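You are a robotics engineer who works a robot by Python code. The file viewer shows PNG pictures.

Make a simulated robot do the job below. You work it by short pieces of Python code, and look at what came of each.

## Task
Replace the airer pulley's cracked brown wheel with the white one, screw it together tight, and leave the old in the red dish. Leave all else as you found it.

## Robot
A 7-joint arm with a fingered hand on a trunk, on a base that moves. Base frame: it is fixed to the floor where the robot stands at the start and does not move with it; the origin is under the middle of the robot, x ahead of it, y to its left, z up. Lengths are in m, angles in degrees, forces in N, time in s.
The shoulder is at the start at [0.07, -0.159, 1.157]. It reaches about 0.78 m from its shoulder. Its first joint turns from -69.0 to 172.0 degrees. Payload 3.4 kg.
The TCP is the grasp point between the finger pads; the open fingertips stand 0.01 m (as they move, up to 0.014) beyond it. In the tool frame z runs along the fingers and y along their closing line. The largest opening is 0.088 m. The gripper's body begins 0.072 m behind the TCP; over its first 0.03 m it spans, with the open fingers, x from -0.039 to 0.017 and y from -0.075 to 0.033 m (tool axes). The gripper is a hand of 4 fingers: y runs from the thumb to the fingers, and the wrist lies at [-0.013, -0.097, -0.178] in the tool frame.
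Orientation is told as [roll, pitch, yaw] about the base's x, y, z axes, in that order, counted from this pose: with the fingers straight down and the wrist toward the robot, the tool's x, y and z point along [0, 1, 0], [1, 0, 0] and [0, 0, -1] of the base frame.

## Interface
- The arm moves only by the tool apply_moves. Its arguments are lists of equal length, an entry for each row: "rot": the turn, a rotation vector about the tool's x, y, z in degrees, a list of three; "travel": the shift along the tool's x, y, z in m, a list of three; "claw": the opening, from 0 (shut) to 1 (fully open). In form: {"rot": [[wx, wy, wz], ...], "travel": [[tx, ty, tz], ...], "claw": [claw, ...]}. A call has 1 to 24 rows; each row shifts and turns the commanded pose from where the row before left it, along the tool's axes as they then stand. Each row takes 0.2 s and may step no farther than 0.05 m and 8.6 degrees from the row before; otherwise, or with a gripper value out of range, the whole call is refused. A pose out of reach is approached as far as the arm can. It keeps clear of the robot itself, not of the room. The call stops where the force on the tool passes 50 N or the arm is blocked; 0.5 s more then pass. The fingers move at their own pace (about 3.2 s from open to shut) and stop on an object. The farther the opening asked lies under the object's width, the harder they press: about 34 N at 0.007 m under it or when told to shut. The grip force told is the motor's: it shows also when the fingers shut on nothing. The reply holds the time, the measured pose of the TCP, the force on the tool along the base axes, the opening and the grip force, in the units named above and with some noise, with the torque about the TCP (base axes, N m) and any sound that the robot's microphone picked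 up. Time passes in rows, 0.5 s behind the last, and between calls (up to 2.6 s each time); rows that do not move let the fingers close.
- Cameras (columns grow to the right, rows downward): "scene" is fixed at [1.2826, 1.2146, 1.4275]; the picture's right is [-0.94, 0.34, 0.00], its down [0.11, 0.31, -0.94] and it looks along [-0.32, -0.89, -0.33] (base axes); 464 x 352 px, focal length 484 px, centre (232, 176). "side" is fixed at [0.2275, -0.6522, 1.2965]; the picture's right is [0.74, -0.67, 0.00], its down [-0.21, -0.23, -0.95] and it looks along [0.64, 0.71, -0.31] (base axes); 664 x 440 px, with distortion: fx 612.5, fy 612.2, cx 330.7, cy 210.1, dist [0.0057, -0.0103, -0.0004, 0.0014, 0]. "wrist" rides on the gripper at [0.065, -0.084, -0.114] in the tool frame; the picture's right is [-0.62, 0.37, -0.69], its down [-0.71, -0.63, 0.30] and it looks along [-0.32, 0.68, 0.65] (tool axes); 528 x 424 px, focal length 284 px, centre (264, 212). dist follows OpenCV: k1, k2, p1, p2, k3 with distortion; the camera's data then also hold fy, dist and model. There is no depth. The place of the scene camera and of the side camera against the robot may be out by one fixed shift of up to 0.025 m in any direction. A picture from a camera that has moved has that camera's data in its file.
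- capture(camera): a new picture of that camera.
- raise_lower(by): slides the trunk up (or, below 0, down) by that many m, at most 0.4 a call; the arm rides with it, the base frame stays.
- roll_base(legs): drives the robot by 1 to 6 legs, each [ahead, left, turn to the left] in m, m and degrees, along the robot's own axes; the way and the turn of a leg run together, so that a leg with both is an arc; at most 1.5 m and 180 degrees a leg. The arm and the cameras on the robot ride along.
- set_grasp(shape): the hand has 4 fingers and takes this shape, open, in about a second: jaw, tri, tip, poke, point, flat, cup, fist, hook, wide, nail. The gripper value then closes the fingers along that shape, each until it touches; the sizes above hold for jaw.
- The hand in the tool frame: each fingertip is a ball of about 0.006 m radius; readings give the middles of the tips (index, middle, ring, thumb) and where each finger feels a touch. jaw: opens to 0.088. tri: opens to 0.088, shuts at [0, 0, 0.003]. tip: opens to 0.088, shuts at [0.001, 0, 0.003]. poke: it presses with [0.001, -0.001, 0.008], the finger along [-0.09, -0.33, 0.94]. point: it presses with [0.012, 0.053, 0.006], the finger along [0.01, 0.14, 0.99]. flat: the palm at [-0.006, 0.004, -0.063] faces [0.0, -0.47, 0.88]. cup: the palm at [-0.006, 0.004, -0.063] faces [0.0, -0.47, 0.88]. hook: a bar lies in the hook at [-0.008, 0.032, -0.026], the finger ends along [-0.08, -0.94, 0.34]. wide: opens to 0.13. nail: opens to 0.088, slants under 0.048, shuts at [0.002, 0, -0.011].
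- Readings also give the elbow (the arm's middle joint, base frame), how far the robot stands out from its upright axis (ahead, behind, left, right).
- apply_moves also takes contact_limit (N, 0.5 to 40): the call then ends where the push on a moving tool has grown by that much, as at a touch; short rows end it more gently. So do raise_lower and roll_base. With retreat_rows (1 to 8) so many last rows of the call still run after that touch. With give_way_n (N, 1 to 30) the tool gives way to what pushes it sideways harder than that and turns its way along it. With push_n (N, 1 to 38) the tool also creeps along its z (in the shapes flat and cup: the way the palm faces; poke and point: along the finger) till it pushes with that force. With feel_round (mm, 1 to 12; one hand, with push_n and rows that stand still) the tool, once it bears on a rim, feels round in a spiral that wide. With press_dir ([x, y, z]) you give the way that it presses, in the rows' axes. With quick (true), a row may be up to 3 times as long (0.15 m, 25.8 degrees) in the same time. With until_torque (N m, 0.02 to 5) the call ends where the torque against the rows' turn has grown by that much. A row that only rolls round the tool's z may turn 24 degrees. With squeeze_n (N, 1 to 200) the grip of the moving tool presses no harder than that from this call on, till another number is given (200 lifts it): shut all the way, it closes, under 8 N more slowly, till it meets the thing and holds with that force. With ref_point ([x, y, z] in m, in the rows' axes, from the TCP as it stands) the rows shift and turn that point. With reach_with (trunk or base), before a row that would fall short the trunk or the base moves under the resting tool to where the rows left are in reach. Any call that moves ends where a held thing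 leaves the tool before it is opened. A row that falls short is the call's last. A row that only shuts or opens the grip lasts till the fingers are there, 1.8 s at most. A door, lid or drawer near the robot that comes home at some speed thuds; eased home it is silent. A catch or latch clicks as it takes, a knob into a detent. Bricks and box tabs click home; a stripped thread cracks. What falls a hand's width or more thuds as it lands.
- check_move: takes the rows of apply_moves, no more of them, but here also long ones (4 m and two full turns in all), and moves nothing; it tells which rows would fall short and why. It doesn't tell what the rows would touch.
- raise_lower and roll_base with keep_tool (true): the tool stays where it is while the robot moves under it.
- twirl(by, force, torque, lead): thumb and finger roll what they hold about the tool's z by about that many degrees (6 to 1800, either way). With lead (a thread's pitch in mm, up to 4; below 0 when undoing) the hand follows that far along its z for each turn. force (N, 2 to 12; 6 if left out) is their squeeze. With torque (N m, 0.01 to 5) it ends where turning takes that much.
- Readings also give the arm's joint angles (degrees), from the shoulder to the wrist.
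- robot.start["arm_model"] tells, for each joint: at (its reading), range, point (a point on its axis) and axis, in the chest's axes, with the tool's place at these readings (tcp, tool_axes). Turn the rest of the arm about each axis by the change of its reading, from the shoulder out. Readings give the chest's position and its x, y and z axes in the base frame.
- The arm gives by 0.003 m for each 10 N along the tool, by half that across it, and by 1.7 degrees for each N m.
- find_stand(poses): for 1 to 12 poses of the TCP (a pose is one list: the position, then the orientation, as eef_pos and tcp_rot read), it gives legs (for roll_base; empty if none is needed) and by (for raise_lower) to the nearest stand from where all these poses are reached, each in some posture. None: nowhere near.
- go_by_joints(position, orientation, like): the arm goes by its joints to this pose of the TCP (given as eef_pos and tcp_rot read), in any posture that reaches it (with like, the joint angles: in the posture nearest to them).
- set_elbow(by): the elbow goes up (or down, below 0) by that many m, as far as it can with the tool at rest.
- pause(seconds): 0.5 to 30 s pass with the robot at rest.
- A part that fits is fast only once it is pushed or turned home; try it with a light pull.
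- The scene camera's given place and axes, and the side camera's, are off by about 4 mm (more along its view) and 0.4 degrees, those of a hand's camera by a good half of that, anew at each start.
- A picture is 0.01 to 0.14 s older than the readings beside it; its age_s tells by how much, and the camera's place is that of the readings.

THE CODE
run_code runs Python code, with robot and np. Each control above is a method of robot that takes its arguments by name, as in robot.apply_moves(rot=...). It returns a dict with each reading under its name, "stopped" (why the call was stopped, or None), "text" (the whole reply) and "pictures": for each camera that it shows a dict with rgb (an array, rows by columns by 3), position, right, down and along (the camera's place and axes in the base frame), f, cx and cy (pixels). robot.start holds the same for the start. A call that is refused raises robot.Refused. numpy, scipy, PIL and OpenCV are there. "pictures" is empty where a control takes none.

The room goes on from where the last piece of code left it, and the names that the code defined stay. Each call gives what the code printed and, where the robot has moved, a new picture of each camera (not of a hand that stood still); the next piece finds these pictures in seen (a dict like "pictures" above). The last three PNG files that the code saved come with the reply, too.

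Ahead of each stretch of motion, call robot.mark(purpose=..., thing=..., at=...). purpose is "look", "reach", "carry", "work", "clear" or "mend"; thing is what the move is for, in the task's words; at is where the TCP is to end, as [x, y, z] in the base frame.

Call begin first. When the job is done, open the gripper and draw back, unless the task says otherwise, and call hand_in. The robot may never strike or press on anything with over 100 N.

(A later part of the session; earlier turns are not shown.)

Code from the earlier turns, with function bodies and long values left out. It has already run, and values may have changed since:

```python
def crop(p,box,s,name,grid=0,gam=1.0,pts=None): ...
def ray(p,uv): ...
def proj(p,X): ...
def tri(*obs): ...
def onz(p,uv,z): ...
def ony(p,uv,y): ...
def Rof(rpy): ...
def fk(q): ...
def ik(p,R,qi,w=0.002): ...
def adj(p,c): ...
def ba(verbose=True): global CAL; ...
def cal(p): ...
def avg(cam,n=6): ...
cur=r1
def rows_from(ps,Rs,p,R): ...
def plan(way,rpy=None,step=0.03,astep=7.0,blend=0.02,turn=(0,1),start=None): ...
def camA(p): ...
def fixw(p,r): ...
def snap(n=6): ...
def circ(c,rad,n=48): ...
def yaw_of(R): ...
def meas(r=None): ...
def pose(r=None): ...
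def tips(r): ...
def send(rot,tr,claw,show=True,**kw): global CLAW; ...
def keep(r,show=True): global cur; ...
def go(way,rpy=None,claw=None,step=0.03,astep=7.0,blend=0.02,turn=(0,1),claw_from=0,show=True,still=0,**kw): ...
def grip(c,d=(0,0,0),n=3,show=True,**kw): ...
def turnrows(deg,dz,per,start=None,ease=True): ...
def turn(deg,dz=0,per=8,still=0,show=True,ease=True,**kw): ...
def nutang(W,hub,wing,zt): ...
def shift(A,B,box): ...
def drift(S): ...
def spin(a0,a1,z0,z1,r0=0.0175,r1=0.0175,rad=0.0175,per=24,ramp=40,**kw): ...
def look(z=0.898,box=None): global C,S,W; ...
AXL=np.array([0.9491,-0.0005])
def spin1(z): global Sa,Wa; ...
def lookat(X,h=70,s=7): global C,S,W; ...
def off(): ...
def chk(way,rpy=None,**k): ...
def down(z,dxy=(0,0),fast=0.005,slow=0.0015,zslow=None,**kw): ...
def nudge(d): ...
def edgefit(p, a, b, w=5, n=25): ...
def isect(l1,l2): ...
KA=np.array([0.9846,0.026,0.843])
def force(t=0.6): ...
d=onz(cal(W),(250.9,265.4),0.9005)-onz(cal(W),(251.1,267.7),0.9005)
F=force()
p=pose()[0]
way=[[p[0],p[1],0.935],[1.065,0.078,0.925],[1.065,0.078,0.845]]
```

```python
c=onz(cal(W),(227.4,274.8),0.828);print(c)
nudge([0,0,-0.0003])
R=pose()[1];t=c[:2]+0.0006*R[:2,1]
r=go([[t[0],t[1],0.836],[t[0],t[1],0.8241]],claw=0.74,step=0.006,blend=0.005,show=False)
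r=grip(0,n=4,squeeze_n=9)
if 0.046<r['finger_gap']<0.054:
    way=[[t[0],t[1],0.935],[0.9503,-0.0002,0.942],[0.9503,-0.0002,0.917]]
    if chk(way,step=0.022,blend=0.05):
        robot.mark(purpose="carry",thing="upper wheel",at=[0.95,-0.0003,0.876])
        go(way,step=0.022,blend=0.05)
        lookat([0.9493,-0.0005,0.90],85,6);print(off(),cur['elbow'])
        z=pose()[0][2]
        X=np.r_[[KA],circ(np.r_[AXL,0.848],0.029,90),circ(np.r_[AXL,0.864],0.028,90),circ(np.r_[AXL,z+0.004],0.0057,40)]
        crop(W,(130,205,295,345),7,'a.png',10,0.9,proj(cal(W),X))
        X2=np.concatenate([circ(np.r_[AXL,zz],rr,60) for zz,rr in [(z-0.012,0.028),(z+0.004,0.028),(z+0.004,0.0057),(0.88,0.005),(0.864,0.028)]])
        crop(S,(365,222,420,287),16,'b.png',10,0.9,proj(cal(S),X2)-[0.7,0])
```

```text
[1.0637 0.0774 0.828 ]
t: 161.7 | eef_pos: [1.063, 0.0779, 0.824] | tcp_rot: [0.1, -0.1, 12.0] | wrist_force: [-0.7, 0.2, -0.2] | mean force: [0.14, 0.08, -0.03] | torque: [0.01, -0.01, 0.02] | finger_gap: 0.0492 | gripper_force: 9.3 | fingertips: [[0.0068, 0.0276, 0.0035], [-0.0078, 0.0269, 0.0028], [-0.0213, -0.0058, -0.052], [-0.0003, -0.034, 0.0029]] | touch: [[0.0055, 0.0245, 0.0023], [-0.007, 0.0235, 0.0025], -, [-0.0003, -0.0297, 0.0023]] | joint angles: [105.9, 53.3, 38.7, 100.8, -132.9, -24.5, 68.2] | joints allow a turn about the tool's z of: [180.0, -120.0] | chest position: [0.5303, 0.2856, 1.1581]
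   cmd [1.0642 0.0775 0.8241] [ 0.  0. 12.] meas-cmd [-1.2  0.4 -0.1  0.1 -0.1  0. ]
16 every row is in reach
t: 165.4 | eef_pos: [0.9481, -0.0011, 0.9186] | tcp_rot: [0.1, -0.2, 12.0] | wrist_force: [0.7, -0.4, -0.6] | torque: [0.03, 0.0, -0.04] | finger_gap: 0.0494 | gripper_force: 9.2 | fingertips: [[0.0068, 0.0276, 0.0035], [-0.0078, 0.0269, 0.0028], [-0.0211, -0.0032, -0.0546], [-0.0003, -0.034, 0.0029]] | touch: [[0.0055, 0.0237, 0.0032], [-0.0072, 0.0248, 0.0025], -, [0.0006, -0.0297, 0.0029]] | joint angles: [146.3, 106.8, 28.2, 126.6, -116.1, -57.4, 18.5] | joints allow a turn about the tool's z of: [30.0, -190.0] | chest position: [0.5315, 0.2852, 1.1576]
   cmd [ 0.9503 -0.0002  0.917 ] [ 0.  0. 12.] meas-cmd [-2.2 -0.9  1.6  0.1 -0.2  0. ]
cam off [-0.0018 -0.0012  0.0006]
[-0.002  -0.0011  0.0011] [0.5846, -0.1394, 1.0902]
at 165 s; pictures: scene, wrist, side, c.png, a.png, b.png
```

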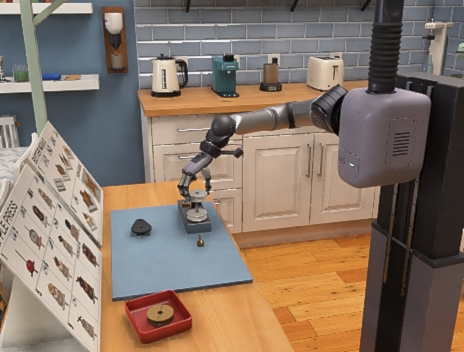

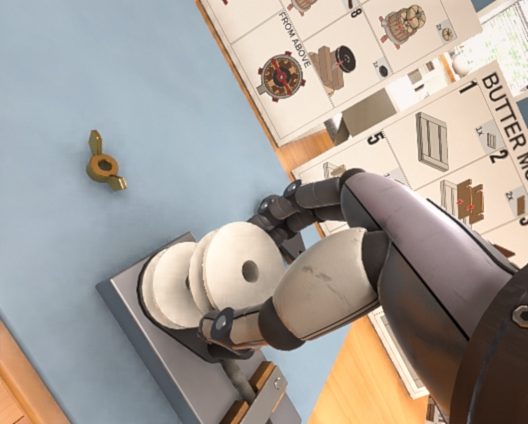

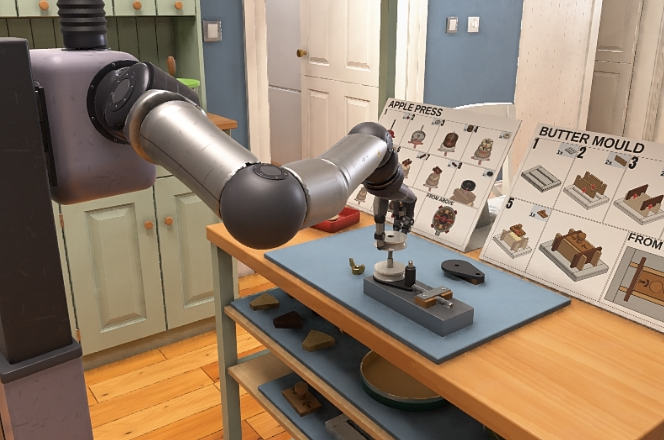

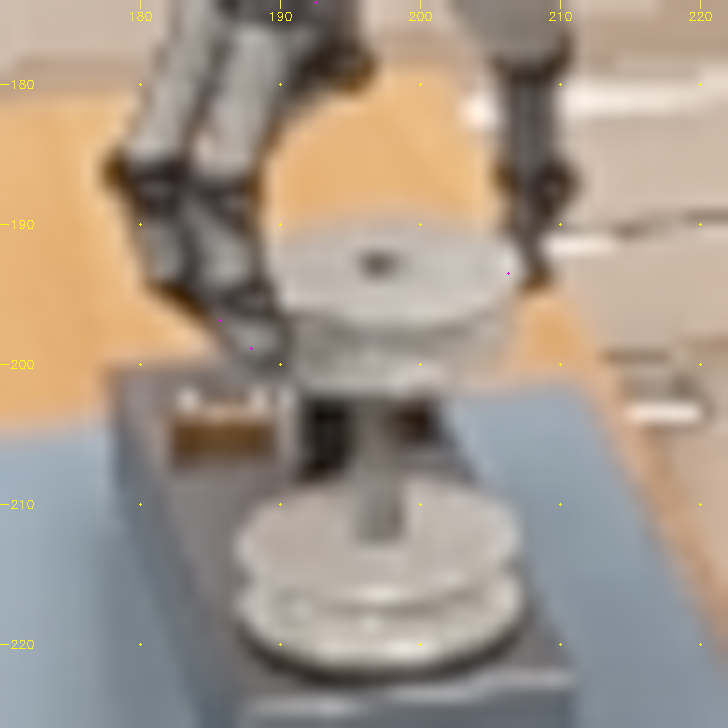

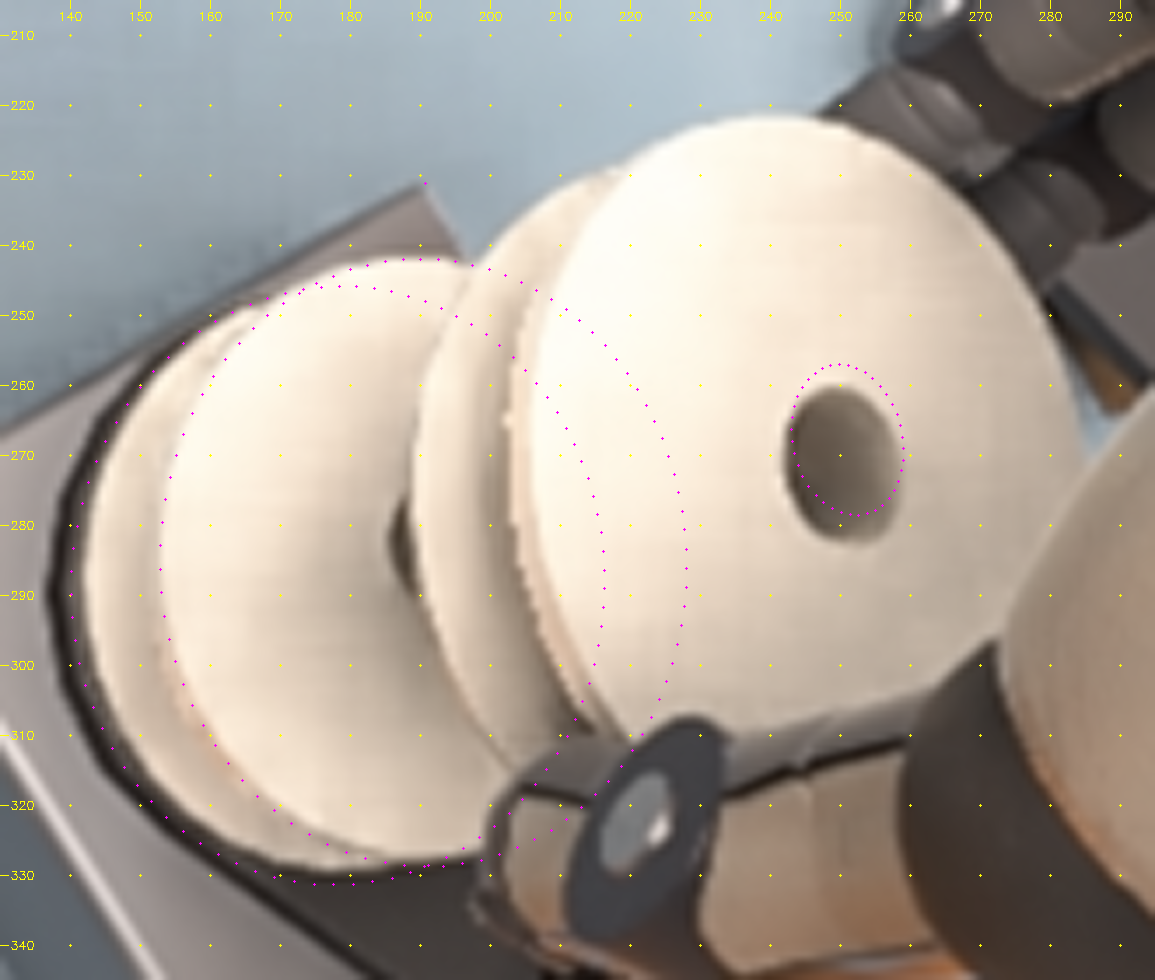

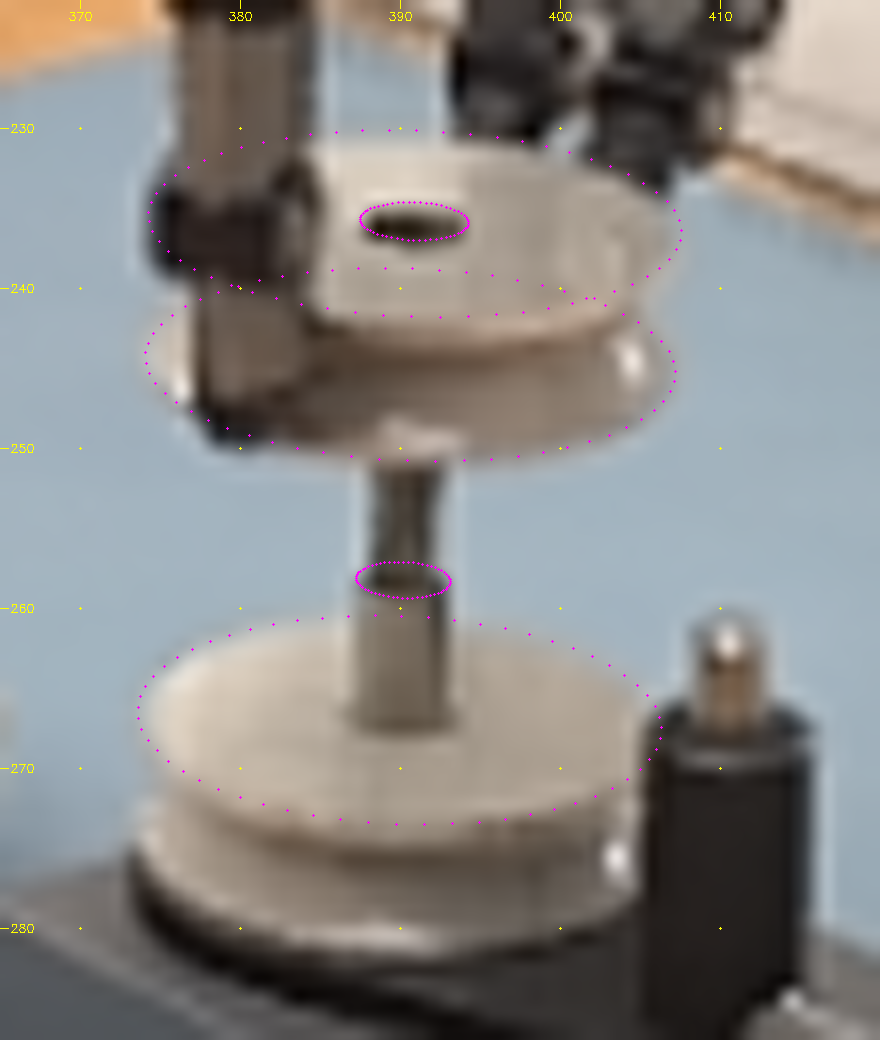

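```python
down(0.8965,(0.0015,0.0014),fast=0.0015,slow=0.0015,contact_limit=4)
lookat([0.9493,-0.0005,0.895],85,6);print(off(),cur['elbow'])
crop(W,(215,235,285,300),14,'a.png',10,0.8)
```

```text
t: 168.5 | eef_pos: [0.9514, 0.0006, 0.8973] | tcp_rot: [0.1, -0.1, 12.0] | wrist_force: [0.0, 0.5, -0.7] | torque: [0.0, 0.02, -0.03] | finger_gap: 0.0494 | gripper_force: 9.4 | fingertips: [[0.0068, 0.0276, 0.0035], [-0.0078, 0.0269, 0.0028], [-0.0211, -0.0032, -0.0546], [-0.0003, -0.034, 0.0029]] | touch: [[0.0054, 0.0233, 0.0028], [-0.007, 0.0245, 0.0028], -, [-0.0005, -0.0301, 0.0032]] | joint angles: [146.0, 105.2, 23.8, 125.3, -118.8, -52.9, 20.3] | joints allow a turn about the tool's z of: [30.0, -190.0] | chest position: [0.5315, 0.2852, 1.1576]
   cmd [0.9518 0.0012 0.8965] [ 0.  0. 12.] meas-cmd [-0.4 -0.6  0.8  0.1 -0.1  0. ]
cam off [-0.0007 -0.0004 -0.001 ]
[-0.0006 -0.0005 -0.0001] [0.5898, -0.1428, 1.0902]
at 168 s; pictures: scene, wrist, side, b.png, c.png, a.png
```

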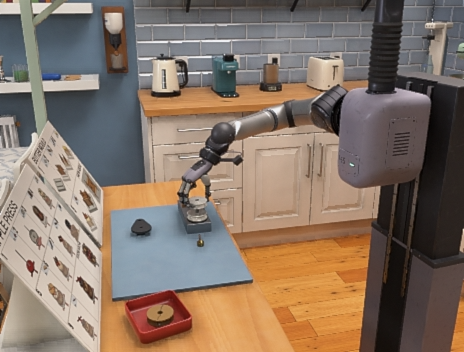

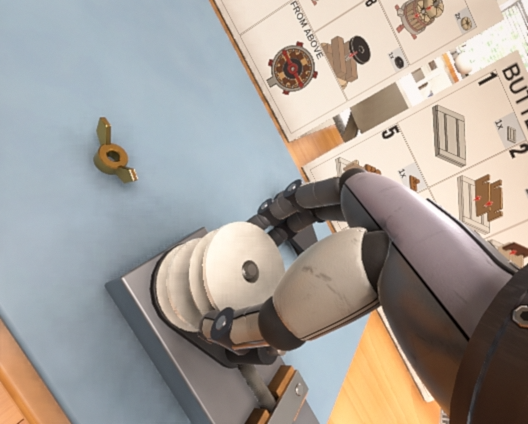

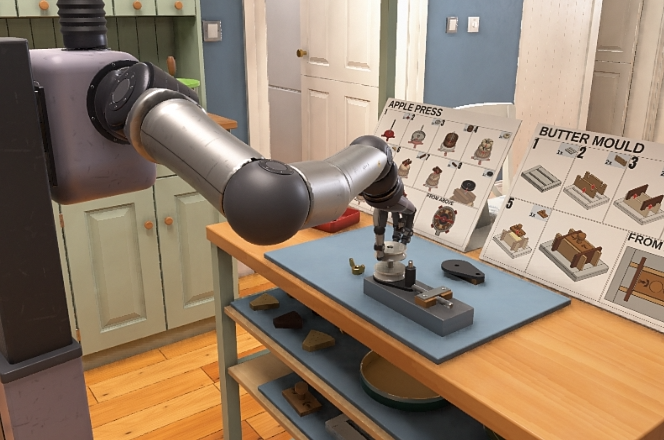

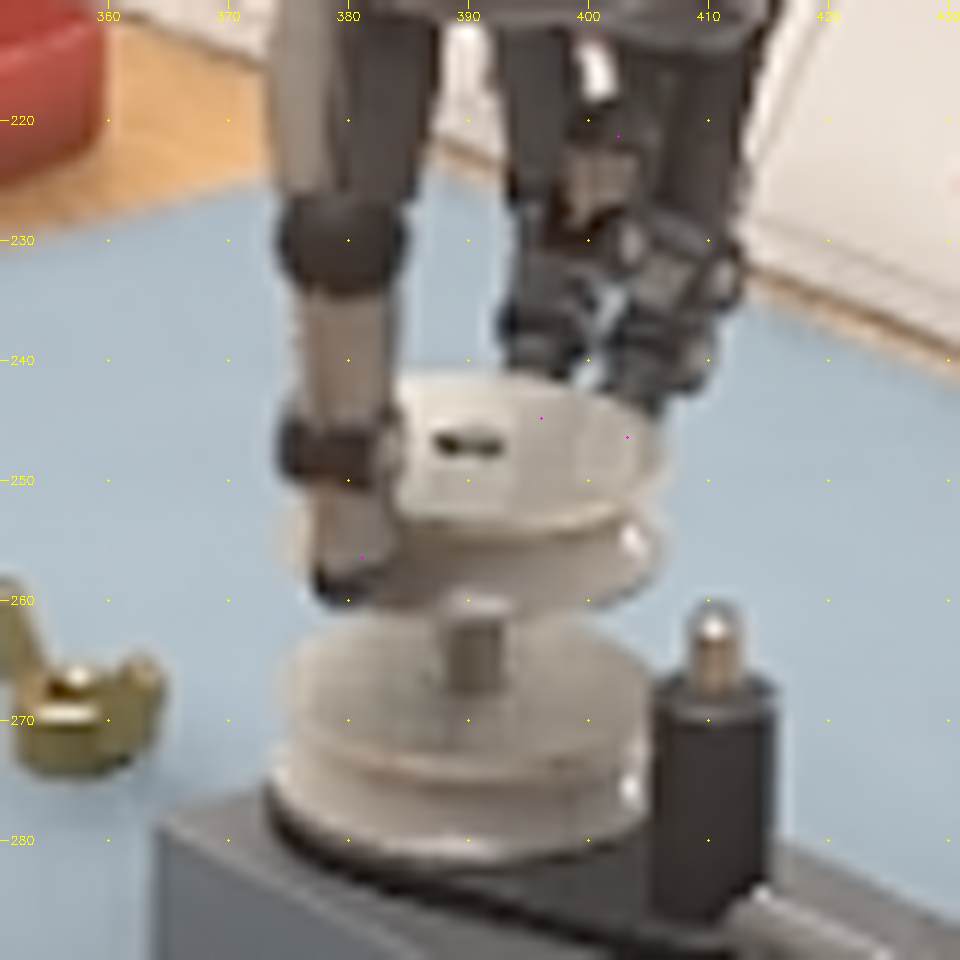

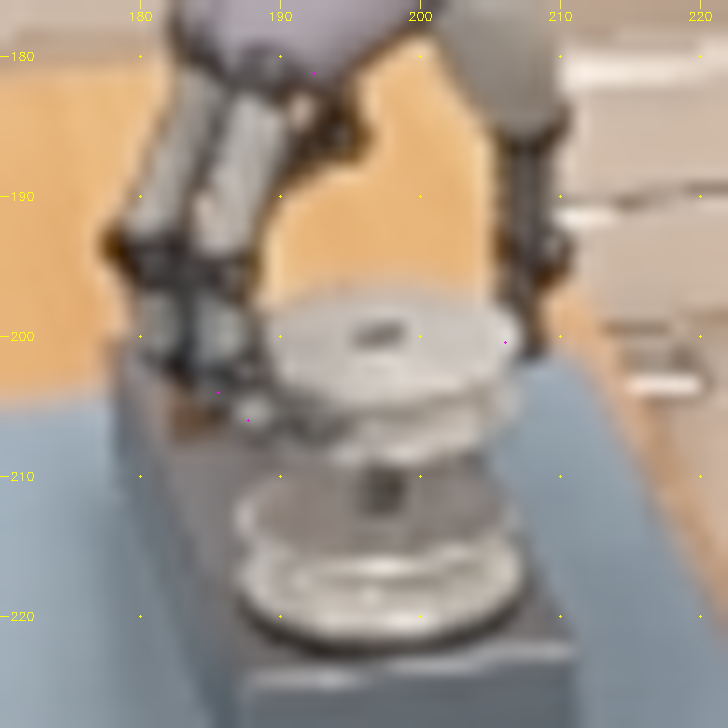

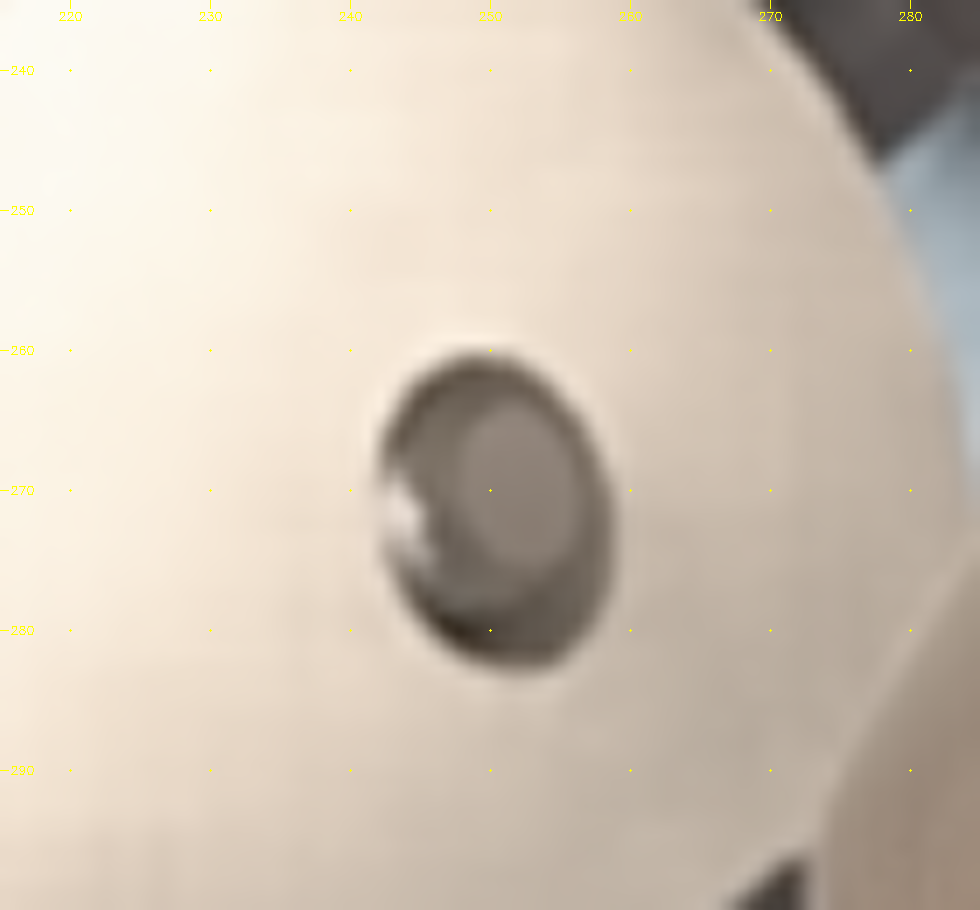

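```python
nudge([-0.0006,-0.0005,0])
down(0.872,(0.0009,0.0002),fast=0.0025,slow=0.0015,zslow=0.881,contact_limit=4)
lookat([0.9493,-0.0005,0.88],85,6);print(off(),cur['elbow'])
crop(W,(165,190,335,340),7,'a.png',10,1.0)
```

```text
t: 171.7 | eef_pos: [0.9532, 0.001, 0.8761] | tcp_rot: [0.1, -0.1, 12.0] | wrist_force: [1.2, 0.2, 0.6] | torque: [0.03, 0.01, -0.01] | finger_gap: 0.0489 | gripper_force: 8.7 | fingertips: [[0.0068, 0.0276, 0.0035], [-0.0078, 0.0269, 0.0028], [-0.0211, -0.0032, -0.0546], [0.0, -0.0354, 0.0028]] | touch: [[0.0055, 0.0246, 0.0035], [-0.0073, 0.0232, 0.0028], -, [-0.0008, -0.0308, 0.0036]] | joint angles: [147.6, 104.2, 17.8, 123.5, -121.5, -48.9, 21.8] | joints allow a turn about the tool's z of: [30.0, -190.0] | chest position: [0.5314, 0.2853, 1.1578] | stopped in row 13: the force on the tool changed by as much as was asked; the commanded pose now lies on the row's line, as far along as the tool got
   cmd [0.9521 0.0009 0.8761] [ 0.  0. 12.] meas-cmd [ 1.1  0.1 -0.   0.1 -0.1  0. ]
cam off [ 0.0001  0.0005 -0.0015]
[ 0.0006  0.0003 -0.0008] [0.5928, -0.1456, 1.0954]
at 172 s; pictures: scene, wrist, side, b.png, c.png, a.png
```

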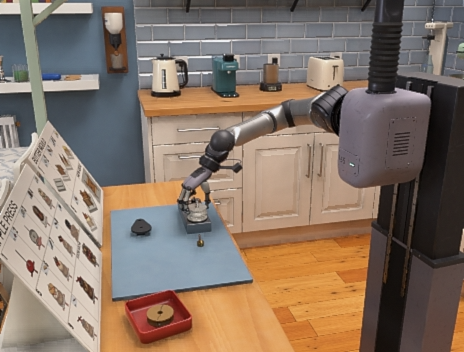

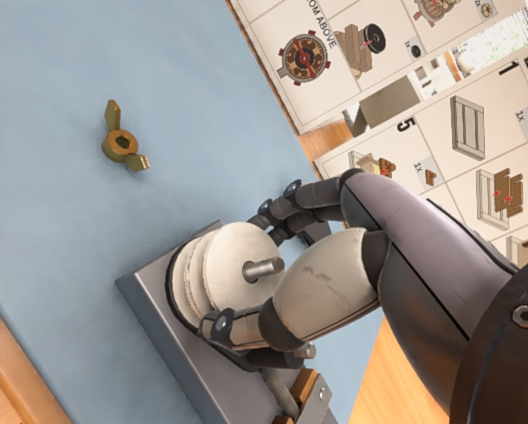

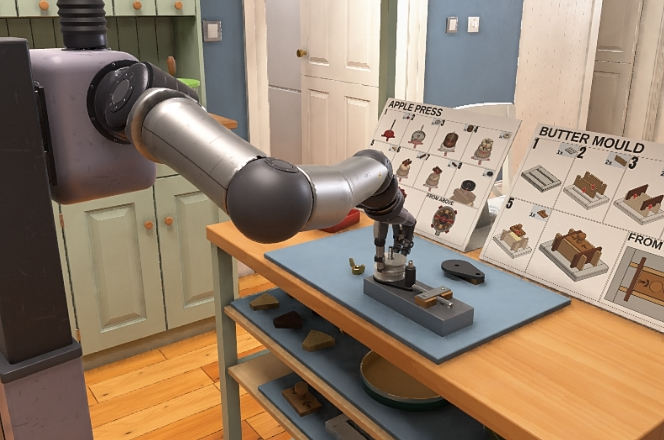

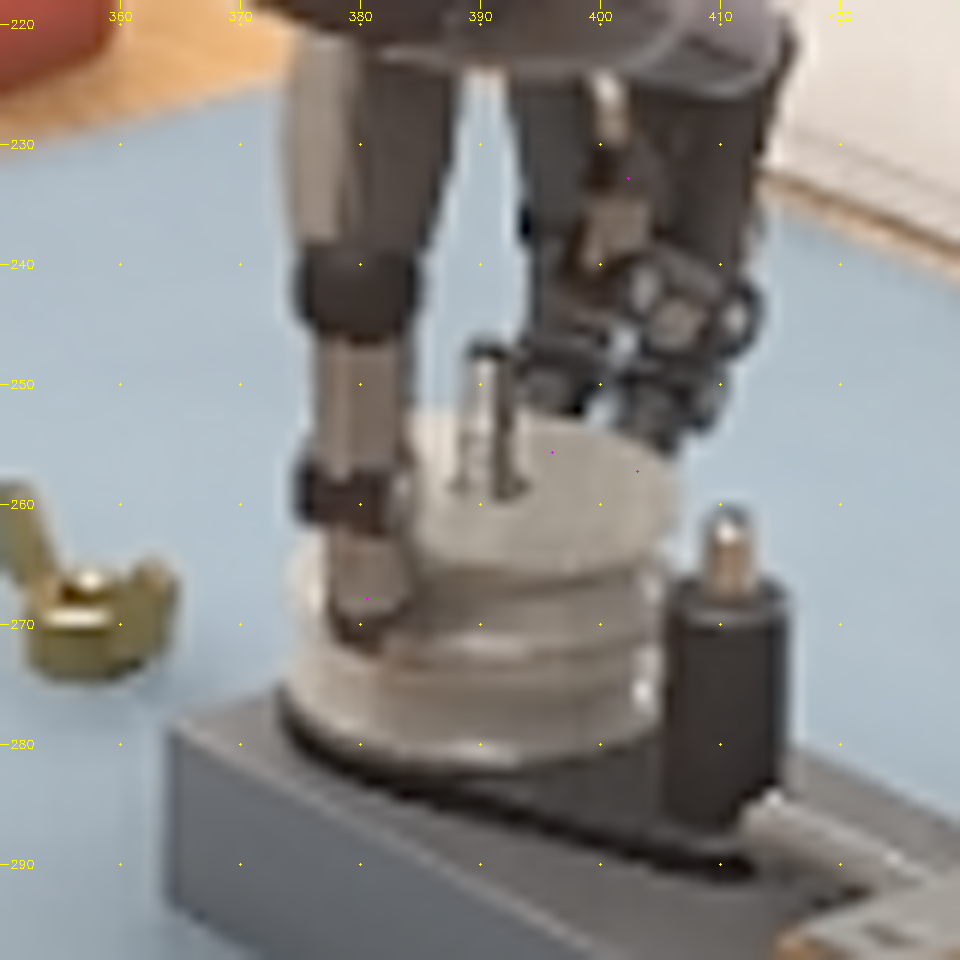

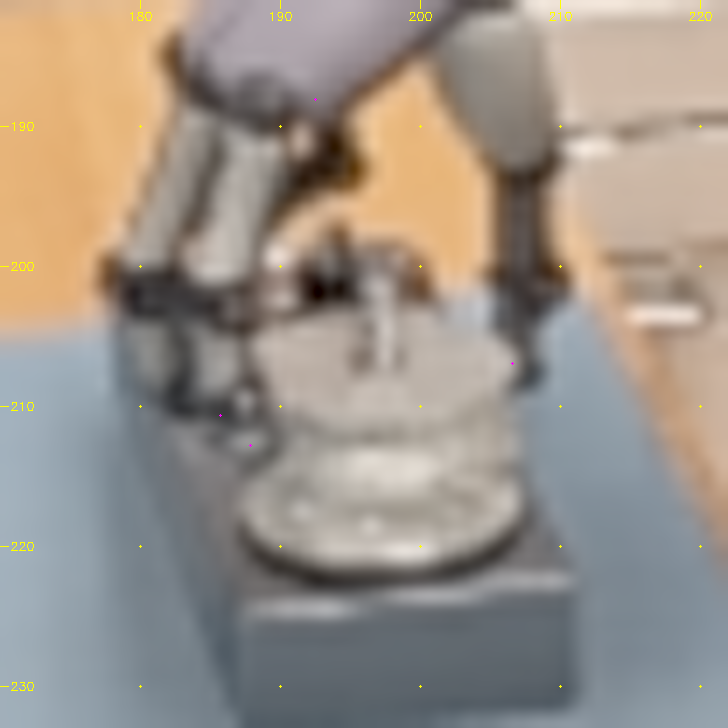

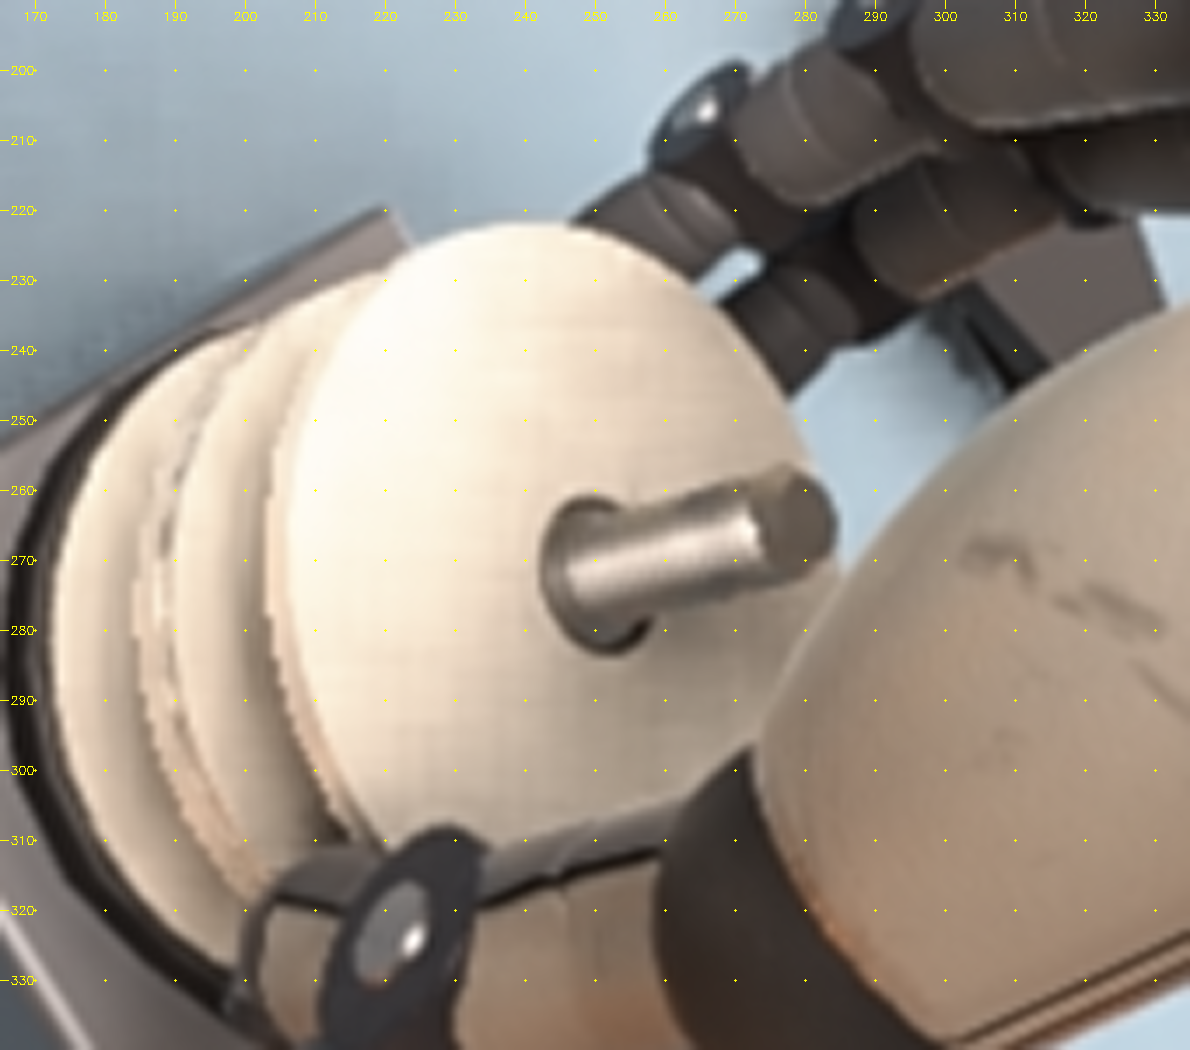

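```python
nudge([0.0002,0,-0.0006])
robot.mark(purpose="clear",thing="upper wheel",at=[0.952,0.001,0.92])
grip(0.84,n=1,show=False)
p=pose()[0]
way=[[p[0],p[1],0.932],[1.1057,-0.030,0.92],[1.1057,-0.030,0.846]]
if chk(way,[0,0,-6.6],step=0.028,blend=0.03,turn=(0.15,0.9)):
    robot.mark(purpose="reach",thing="pulley cheek",at=[1.1057,-0.030,0.8303])
    go(way,[0,0,-6.6],step=0.028,blend=0.03,turn=(0.15,0.9))
    lookat(pose()[0]-[0,0,0.015],85,6);print(off(),cur['elbow'])
    X=np.concatenate([circ([1.106,-0.0274,z],rr,90) for z,rr in [(0.830,0.029),(0.830,0.0043)]])
    crop(W,(145,195,315,365),6,'a.png',10,0.7,proj(cal(W),np.r_[X,tips(cur)]))
    crop(S,(360,230,430,295),14,'c.png',10,0.9);drift(S)
```

```text
13 every row is in reach
t: 176.2 | eef_pos: [1.1062, -0.03, 0.8467] | tcp_rot: [0.1, 0.1, -6.4] | wrist_force: [-0.8, -1.1, 0.8] | torque: [-0.03, 0.01, -0.01] | finger_gap: 0.0748 | gripper_force: 0.1 | fingertips: [[0.0073, 0.0425, 0.0028], [-0.0077, 0.0427, 0.0026], [-0.0205, -0.0053, -0.0464], [-0.0005, -0.0436, 0.0033]] | joint angles: [112.2, 51.4, 29.1, 86.2, -113.8, -21.5, 64.2] | joints allow a turn about the tool's z of: [120.0, 0.0] | chest position: [0.5316, 0.2863, 1.1574]
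   cmd [ 1.1057 -0.03    0.846 ] [ 0.   0.  -6.6] meas-cmd [ 0.5 -0.   0.7  0.1  0.1  0.2]
cam off [-0.     -0.0009 -0.0018]
[ 0.0002 -0.0005 -0.0005] [0.7789, -0.081, 1.2045]
block (array([0.02, 0.29], dtype=float32), 0.967) mat corner (array([0.13, 0.21], dtype=float32), 0.978) board (array([ 0., -0.], dtype=float32), 1.0)
at 176 s; pictures: scene, wrist, side, b.png, a.png, c.png
```

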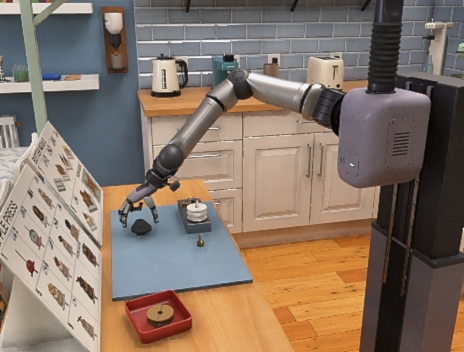

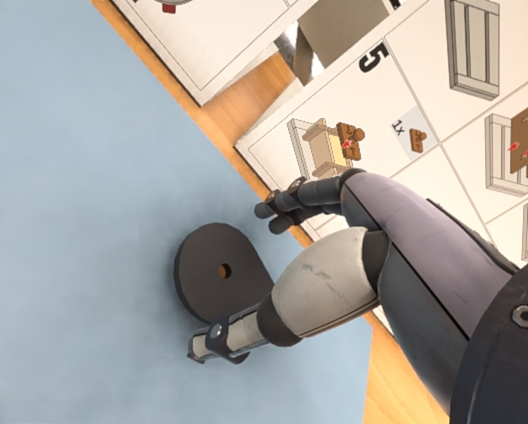

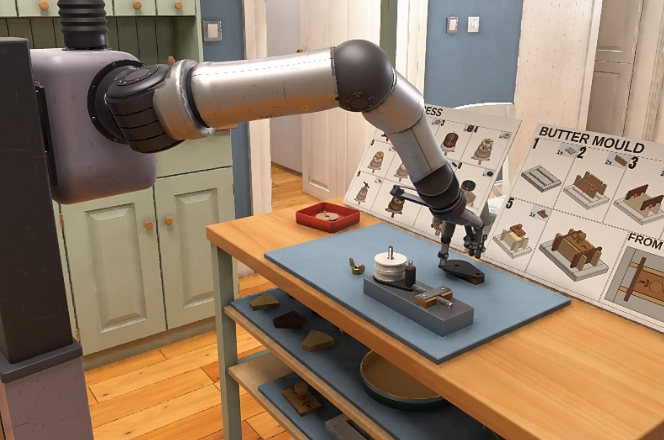

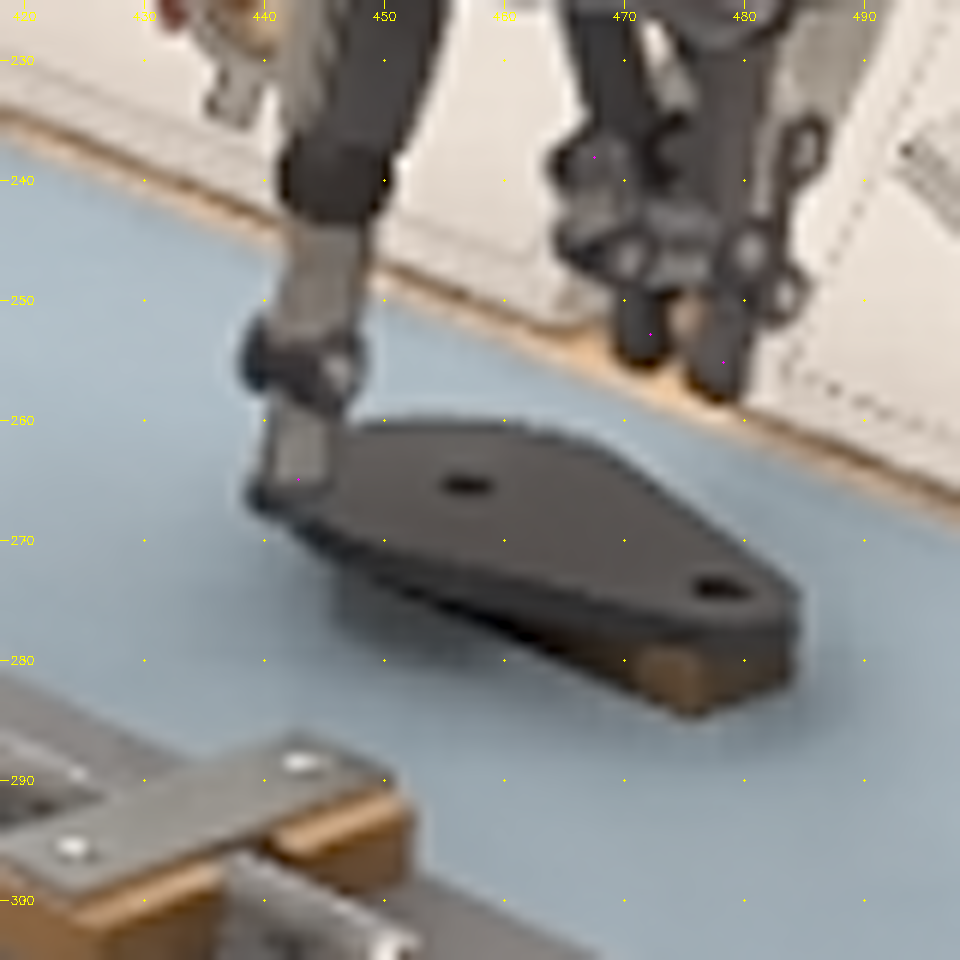

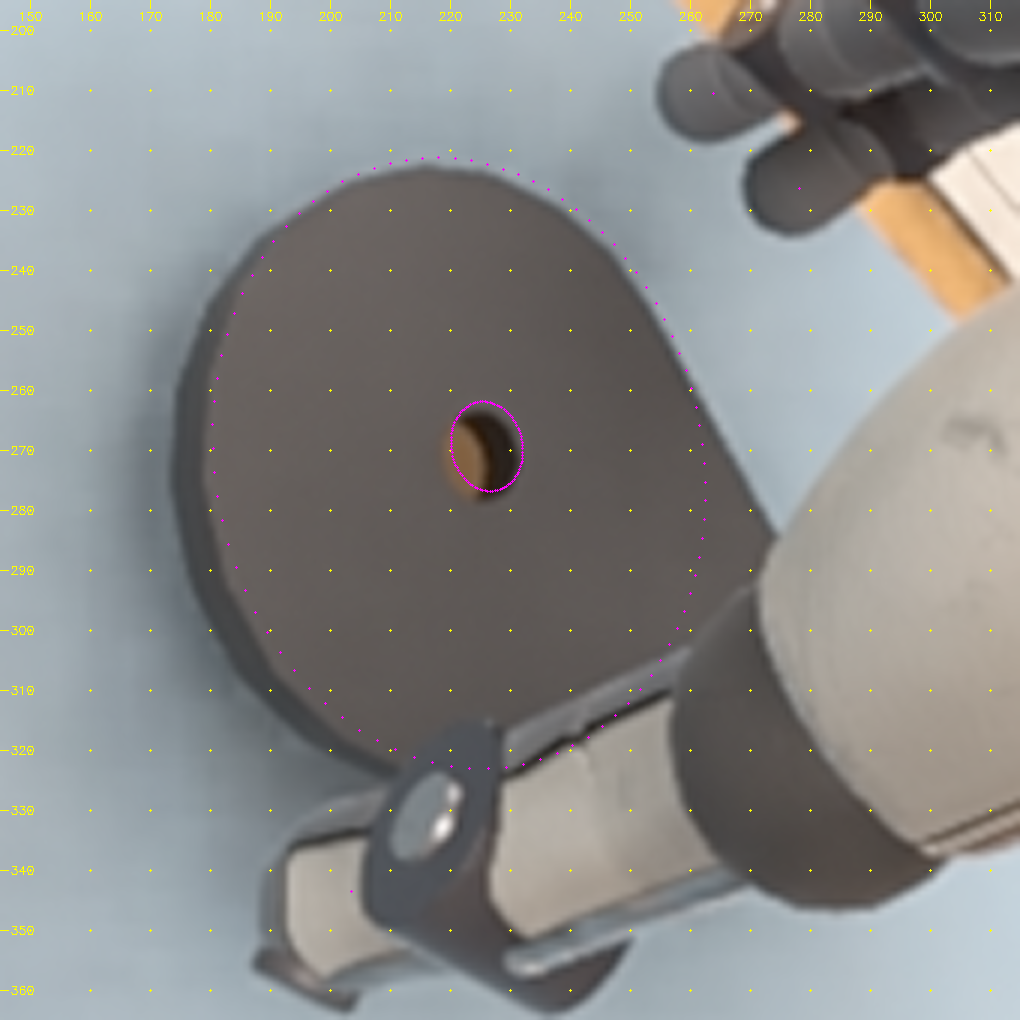

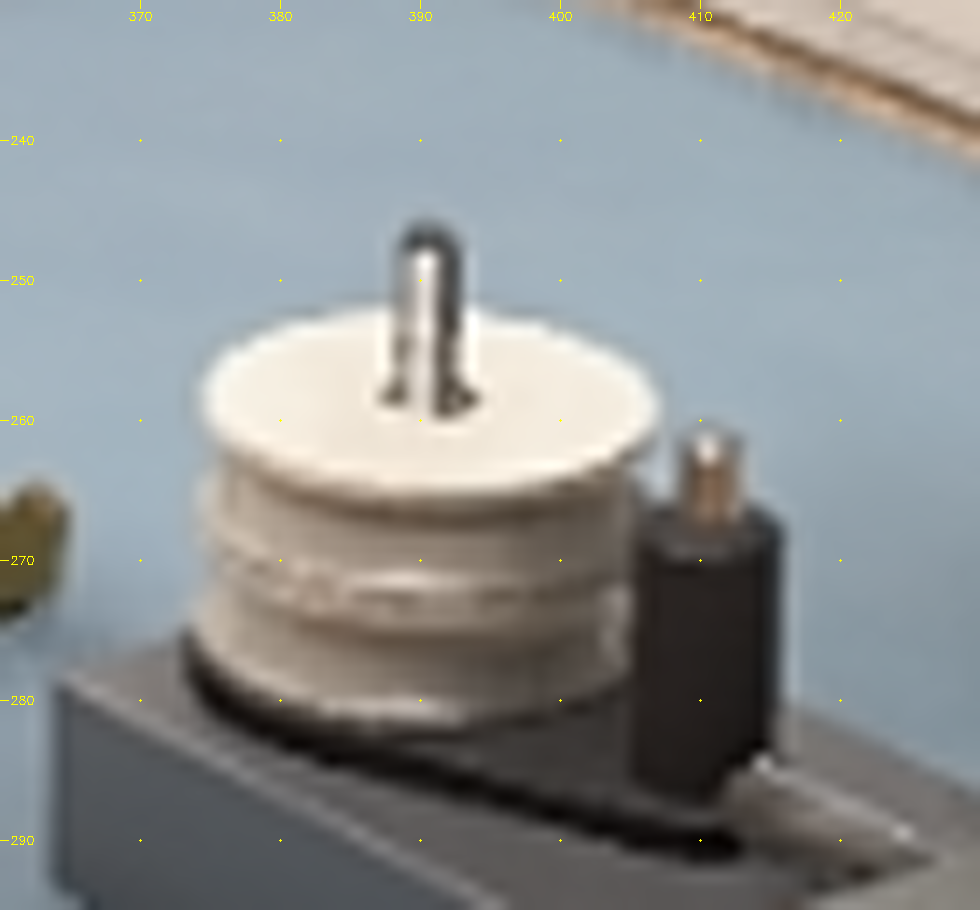

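```python
c=onz(cal(W),(225,271),0.830);print(c)
R=pose()[1];t=c[:2]+0.0001*R[:2,1]-0.003*R[:2,0]
r=go([[t[0],t[1],0.838],[t[0],t[1],0.8303]],claw=0.75,step=0.005,blend=0.004,show=False)
r=grip(0,n=4,squeeze_n=13)
lookat(pose()[0],85,6);CHKG2=(cur,S,C,W);print(off())
if 0.047<r['finger_gap']<0.054:
    way=[[t[0],t[1],0.93],[0.949,-0.0035,0.942],[0.949,-0.0035,0.917]]
    if chk(way,step=0.018,blend=0.05):
        robot.mark(purpose="carry",thing="pulley cheek",at=[0.949,-0.0035,0.8873])
        go(way,step=0.018,blend=0.05)
        lookat([0.9493,-0.0005,0.90],85,6);print(off(),cur['elbow'])
        z=pose()[0][2]
        X=np.r_[[KA],circ(np.r_[AXL,0.848],0.029,90),circ(np.r_[AXL,0.880],0.028,90),circ(np.r_[AXL,z],0.0043,40)]
        crop(W,(130,205,295,345),7,'a.png',10,0.8,proj(cal(W),X))
```

```text
[ 1.1047 -0.0272  0.83  ]
t: 179.3 | eef_pos: [1.1044, -0.0305, 0.8288] | tcp_rot: [0.1, 0.1, -6.4] | wrist_force: [0.3, 0.1, -0.8] | mean force: [0.13, -0.04, 0.05] | torque: [-0.03, 0.03, 0.01] | finger_gap: 0.0505 | gripper_force: 13.3 | fingertips: [[0.0086, 0.0306, 0.0029], [-0.0077, 0.0286, 0.0026], [-0.021, -0.006, -0.052], [-0.0001, -0.0326, 0.0032]] | touch: [[0.0071, 0.0272, 0.0037], [-0.006, 0.0261, 0.0029], -, [0.001, -0.029, 0.0024]] | joint angles: [109.0, 51.2, 30.3, 84.9, -117.5, -20.5, 67.4] | joints allow a turn about the tool's z of: [110.0, 0.0] | chest position: [0.5317, 0.2862, 1.1574]
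   cmd [ 1.1044 -0.0301  0.8303] [ 0.   0.  -6.6] meas-cmd [-0.  -0.4 -1.5  0.1  0.1  0.2]
cam off [ 0.0004 -0.0009 -0.0001]
[ 0.0002 -0.0006 -0.0008]
20 every row is in reach
t: 183.8 | eef_pos: [0.9487, -0.004, 0.9169] | tcp_rot: [0.2, 0.1, -6.4] | wrist_force: [-0.5, 0.1, -1.4] | torque: [0.04, -0.04, -0.01] | finger_gap: 0.0511 | gripper_force: 12.7 | fingertips: [[0.0073, 0.0306, 0.0042], [-0.0077, 0.0286, 0.0026], [-0.0205, -0.0041, -0.0546], [0.0014, -0.0325, 0.0034]] | touch: [[0.0055, 0.0278, 0.0036], [-0.0067, 0.0246, 0.0033], -, [0.0019, -0.0296, 0.0031]] | joint angles: [145.1, 102.7, 26.2, 131.0, -130.3, -62.9, 47.4] | joints allow a turn about the tool's z of: [230.0, -210.0] | chest position: [0.532, 0.2866, 1.158]
   cmd [ 0.949  -0.0035  0.917 ] [ 0.   0.  -6.6] meas-cmd [-0.3 -0.5 -0.1  0.2  0.1  0.2]
cam off [-0.0007 -0.0004 -0.0022]
[-0.0005 -0.0005 -0.0011] [0.5954, -0.1474, 1.104]
at 184 s; pictures: scene, wrist, side, b.png, c.png, a.png
```

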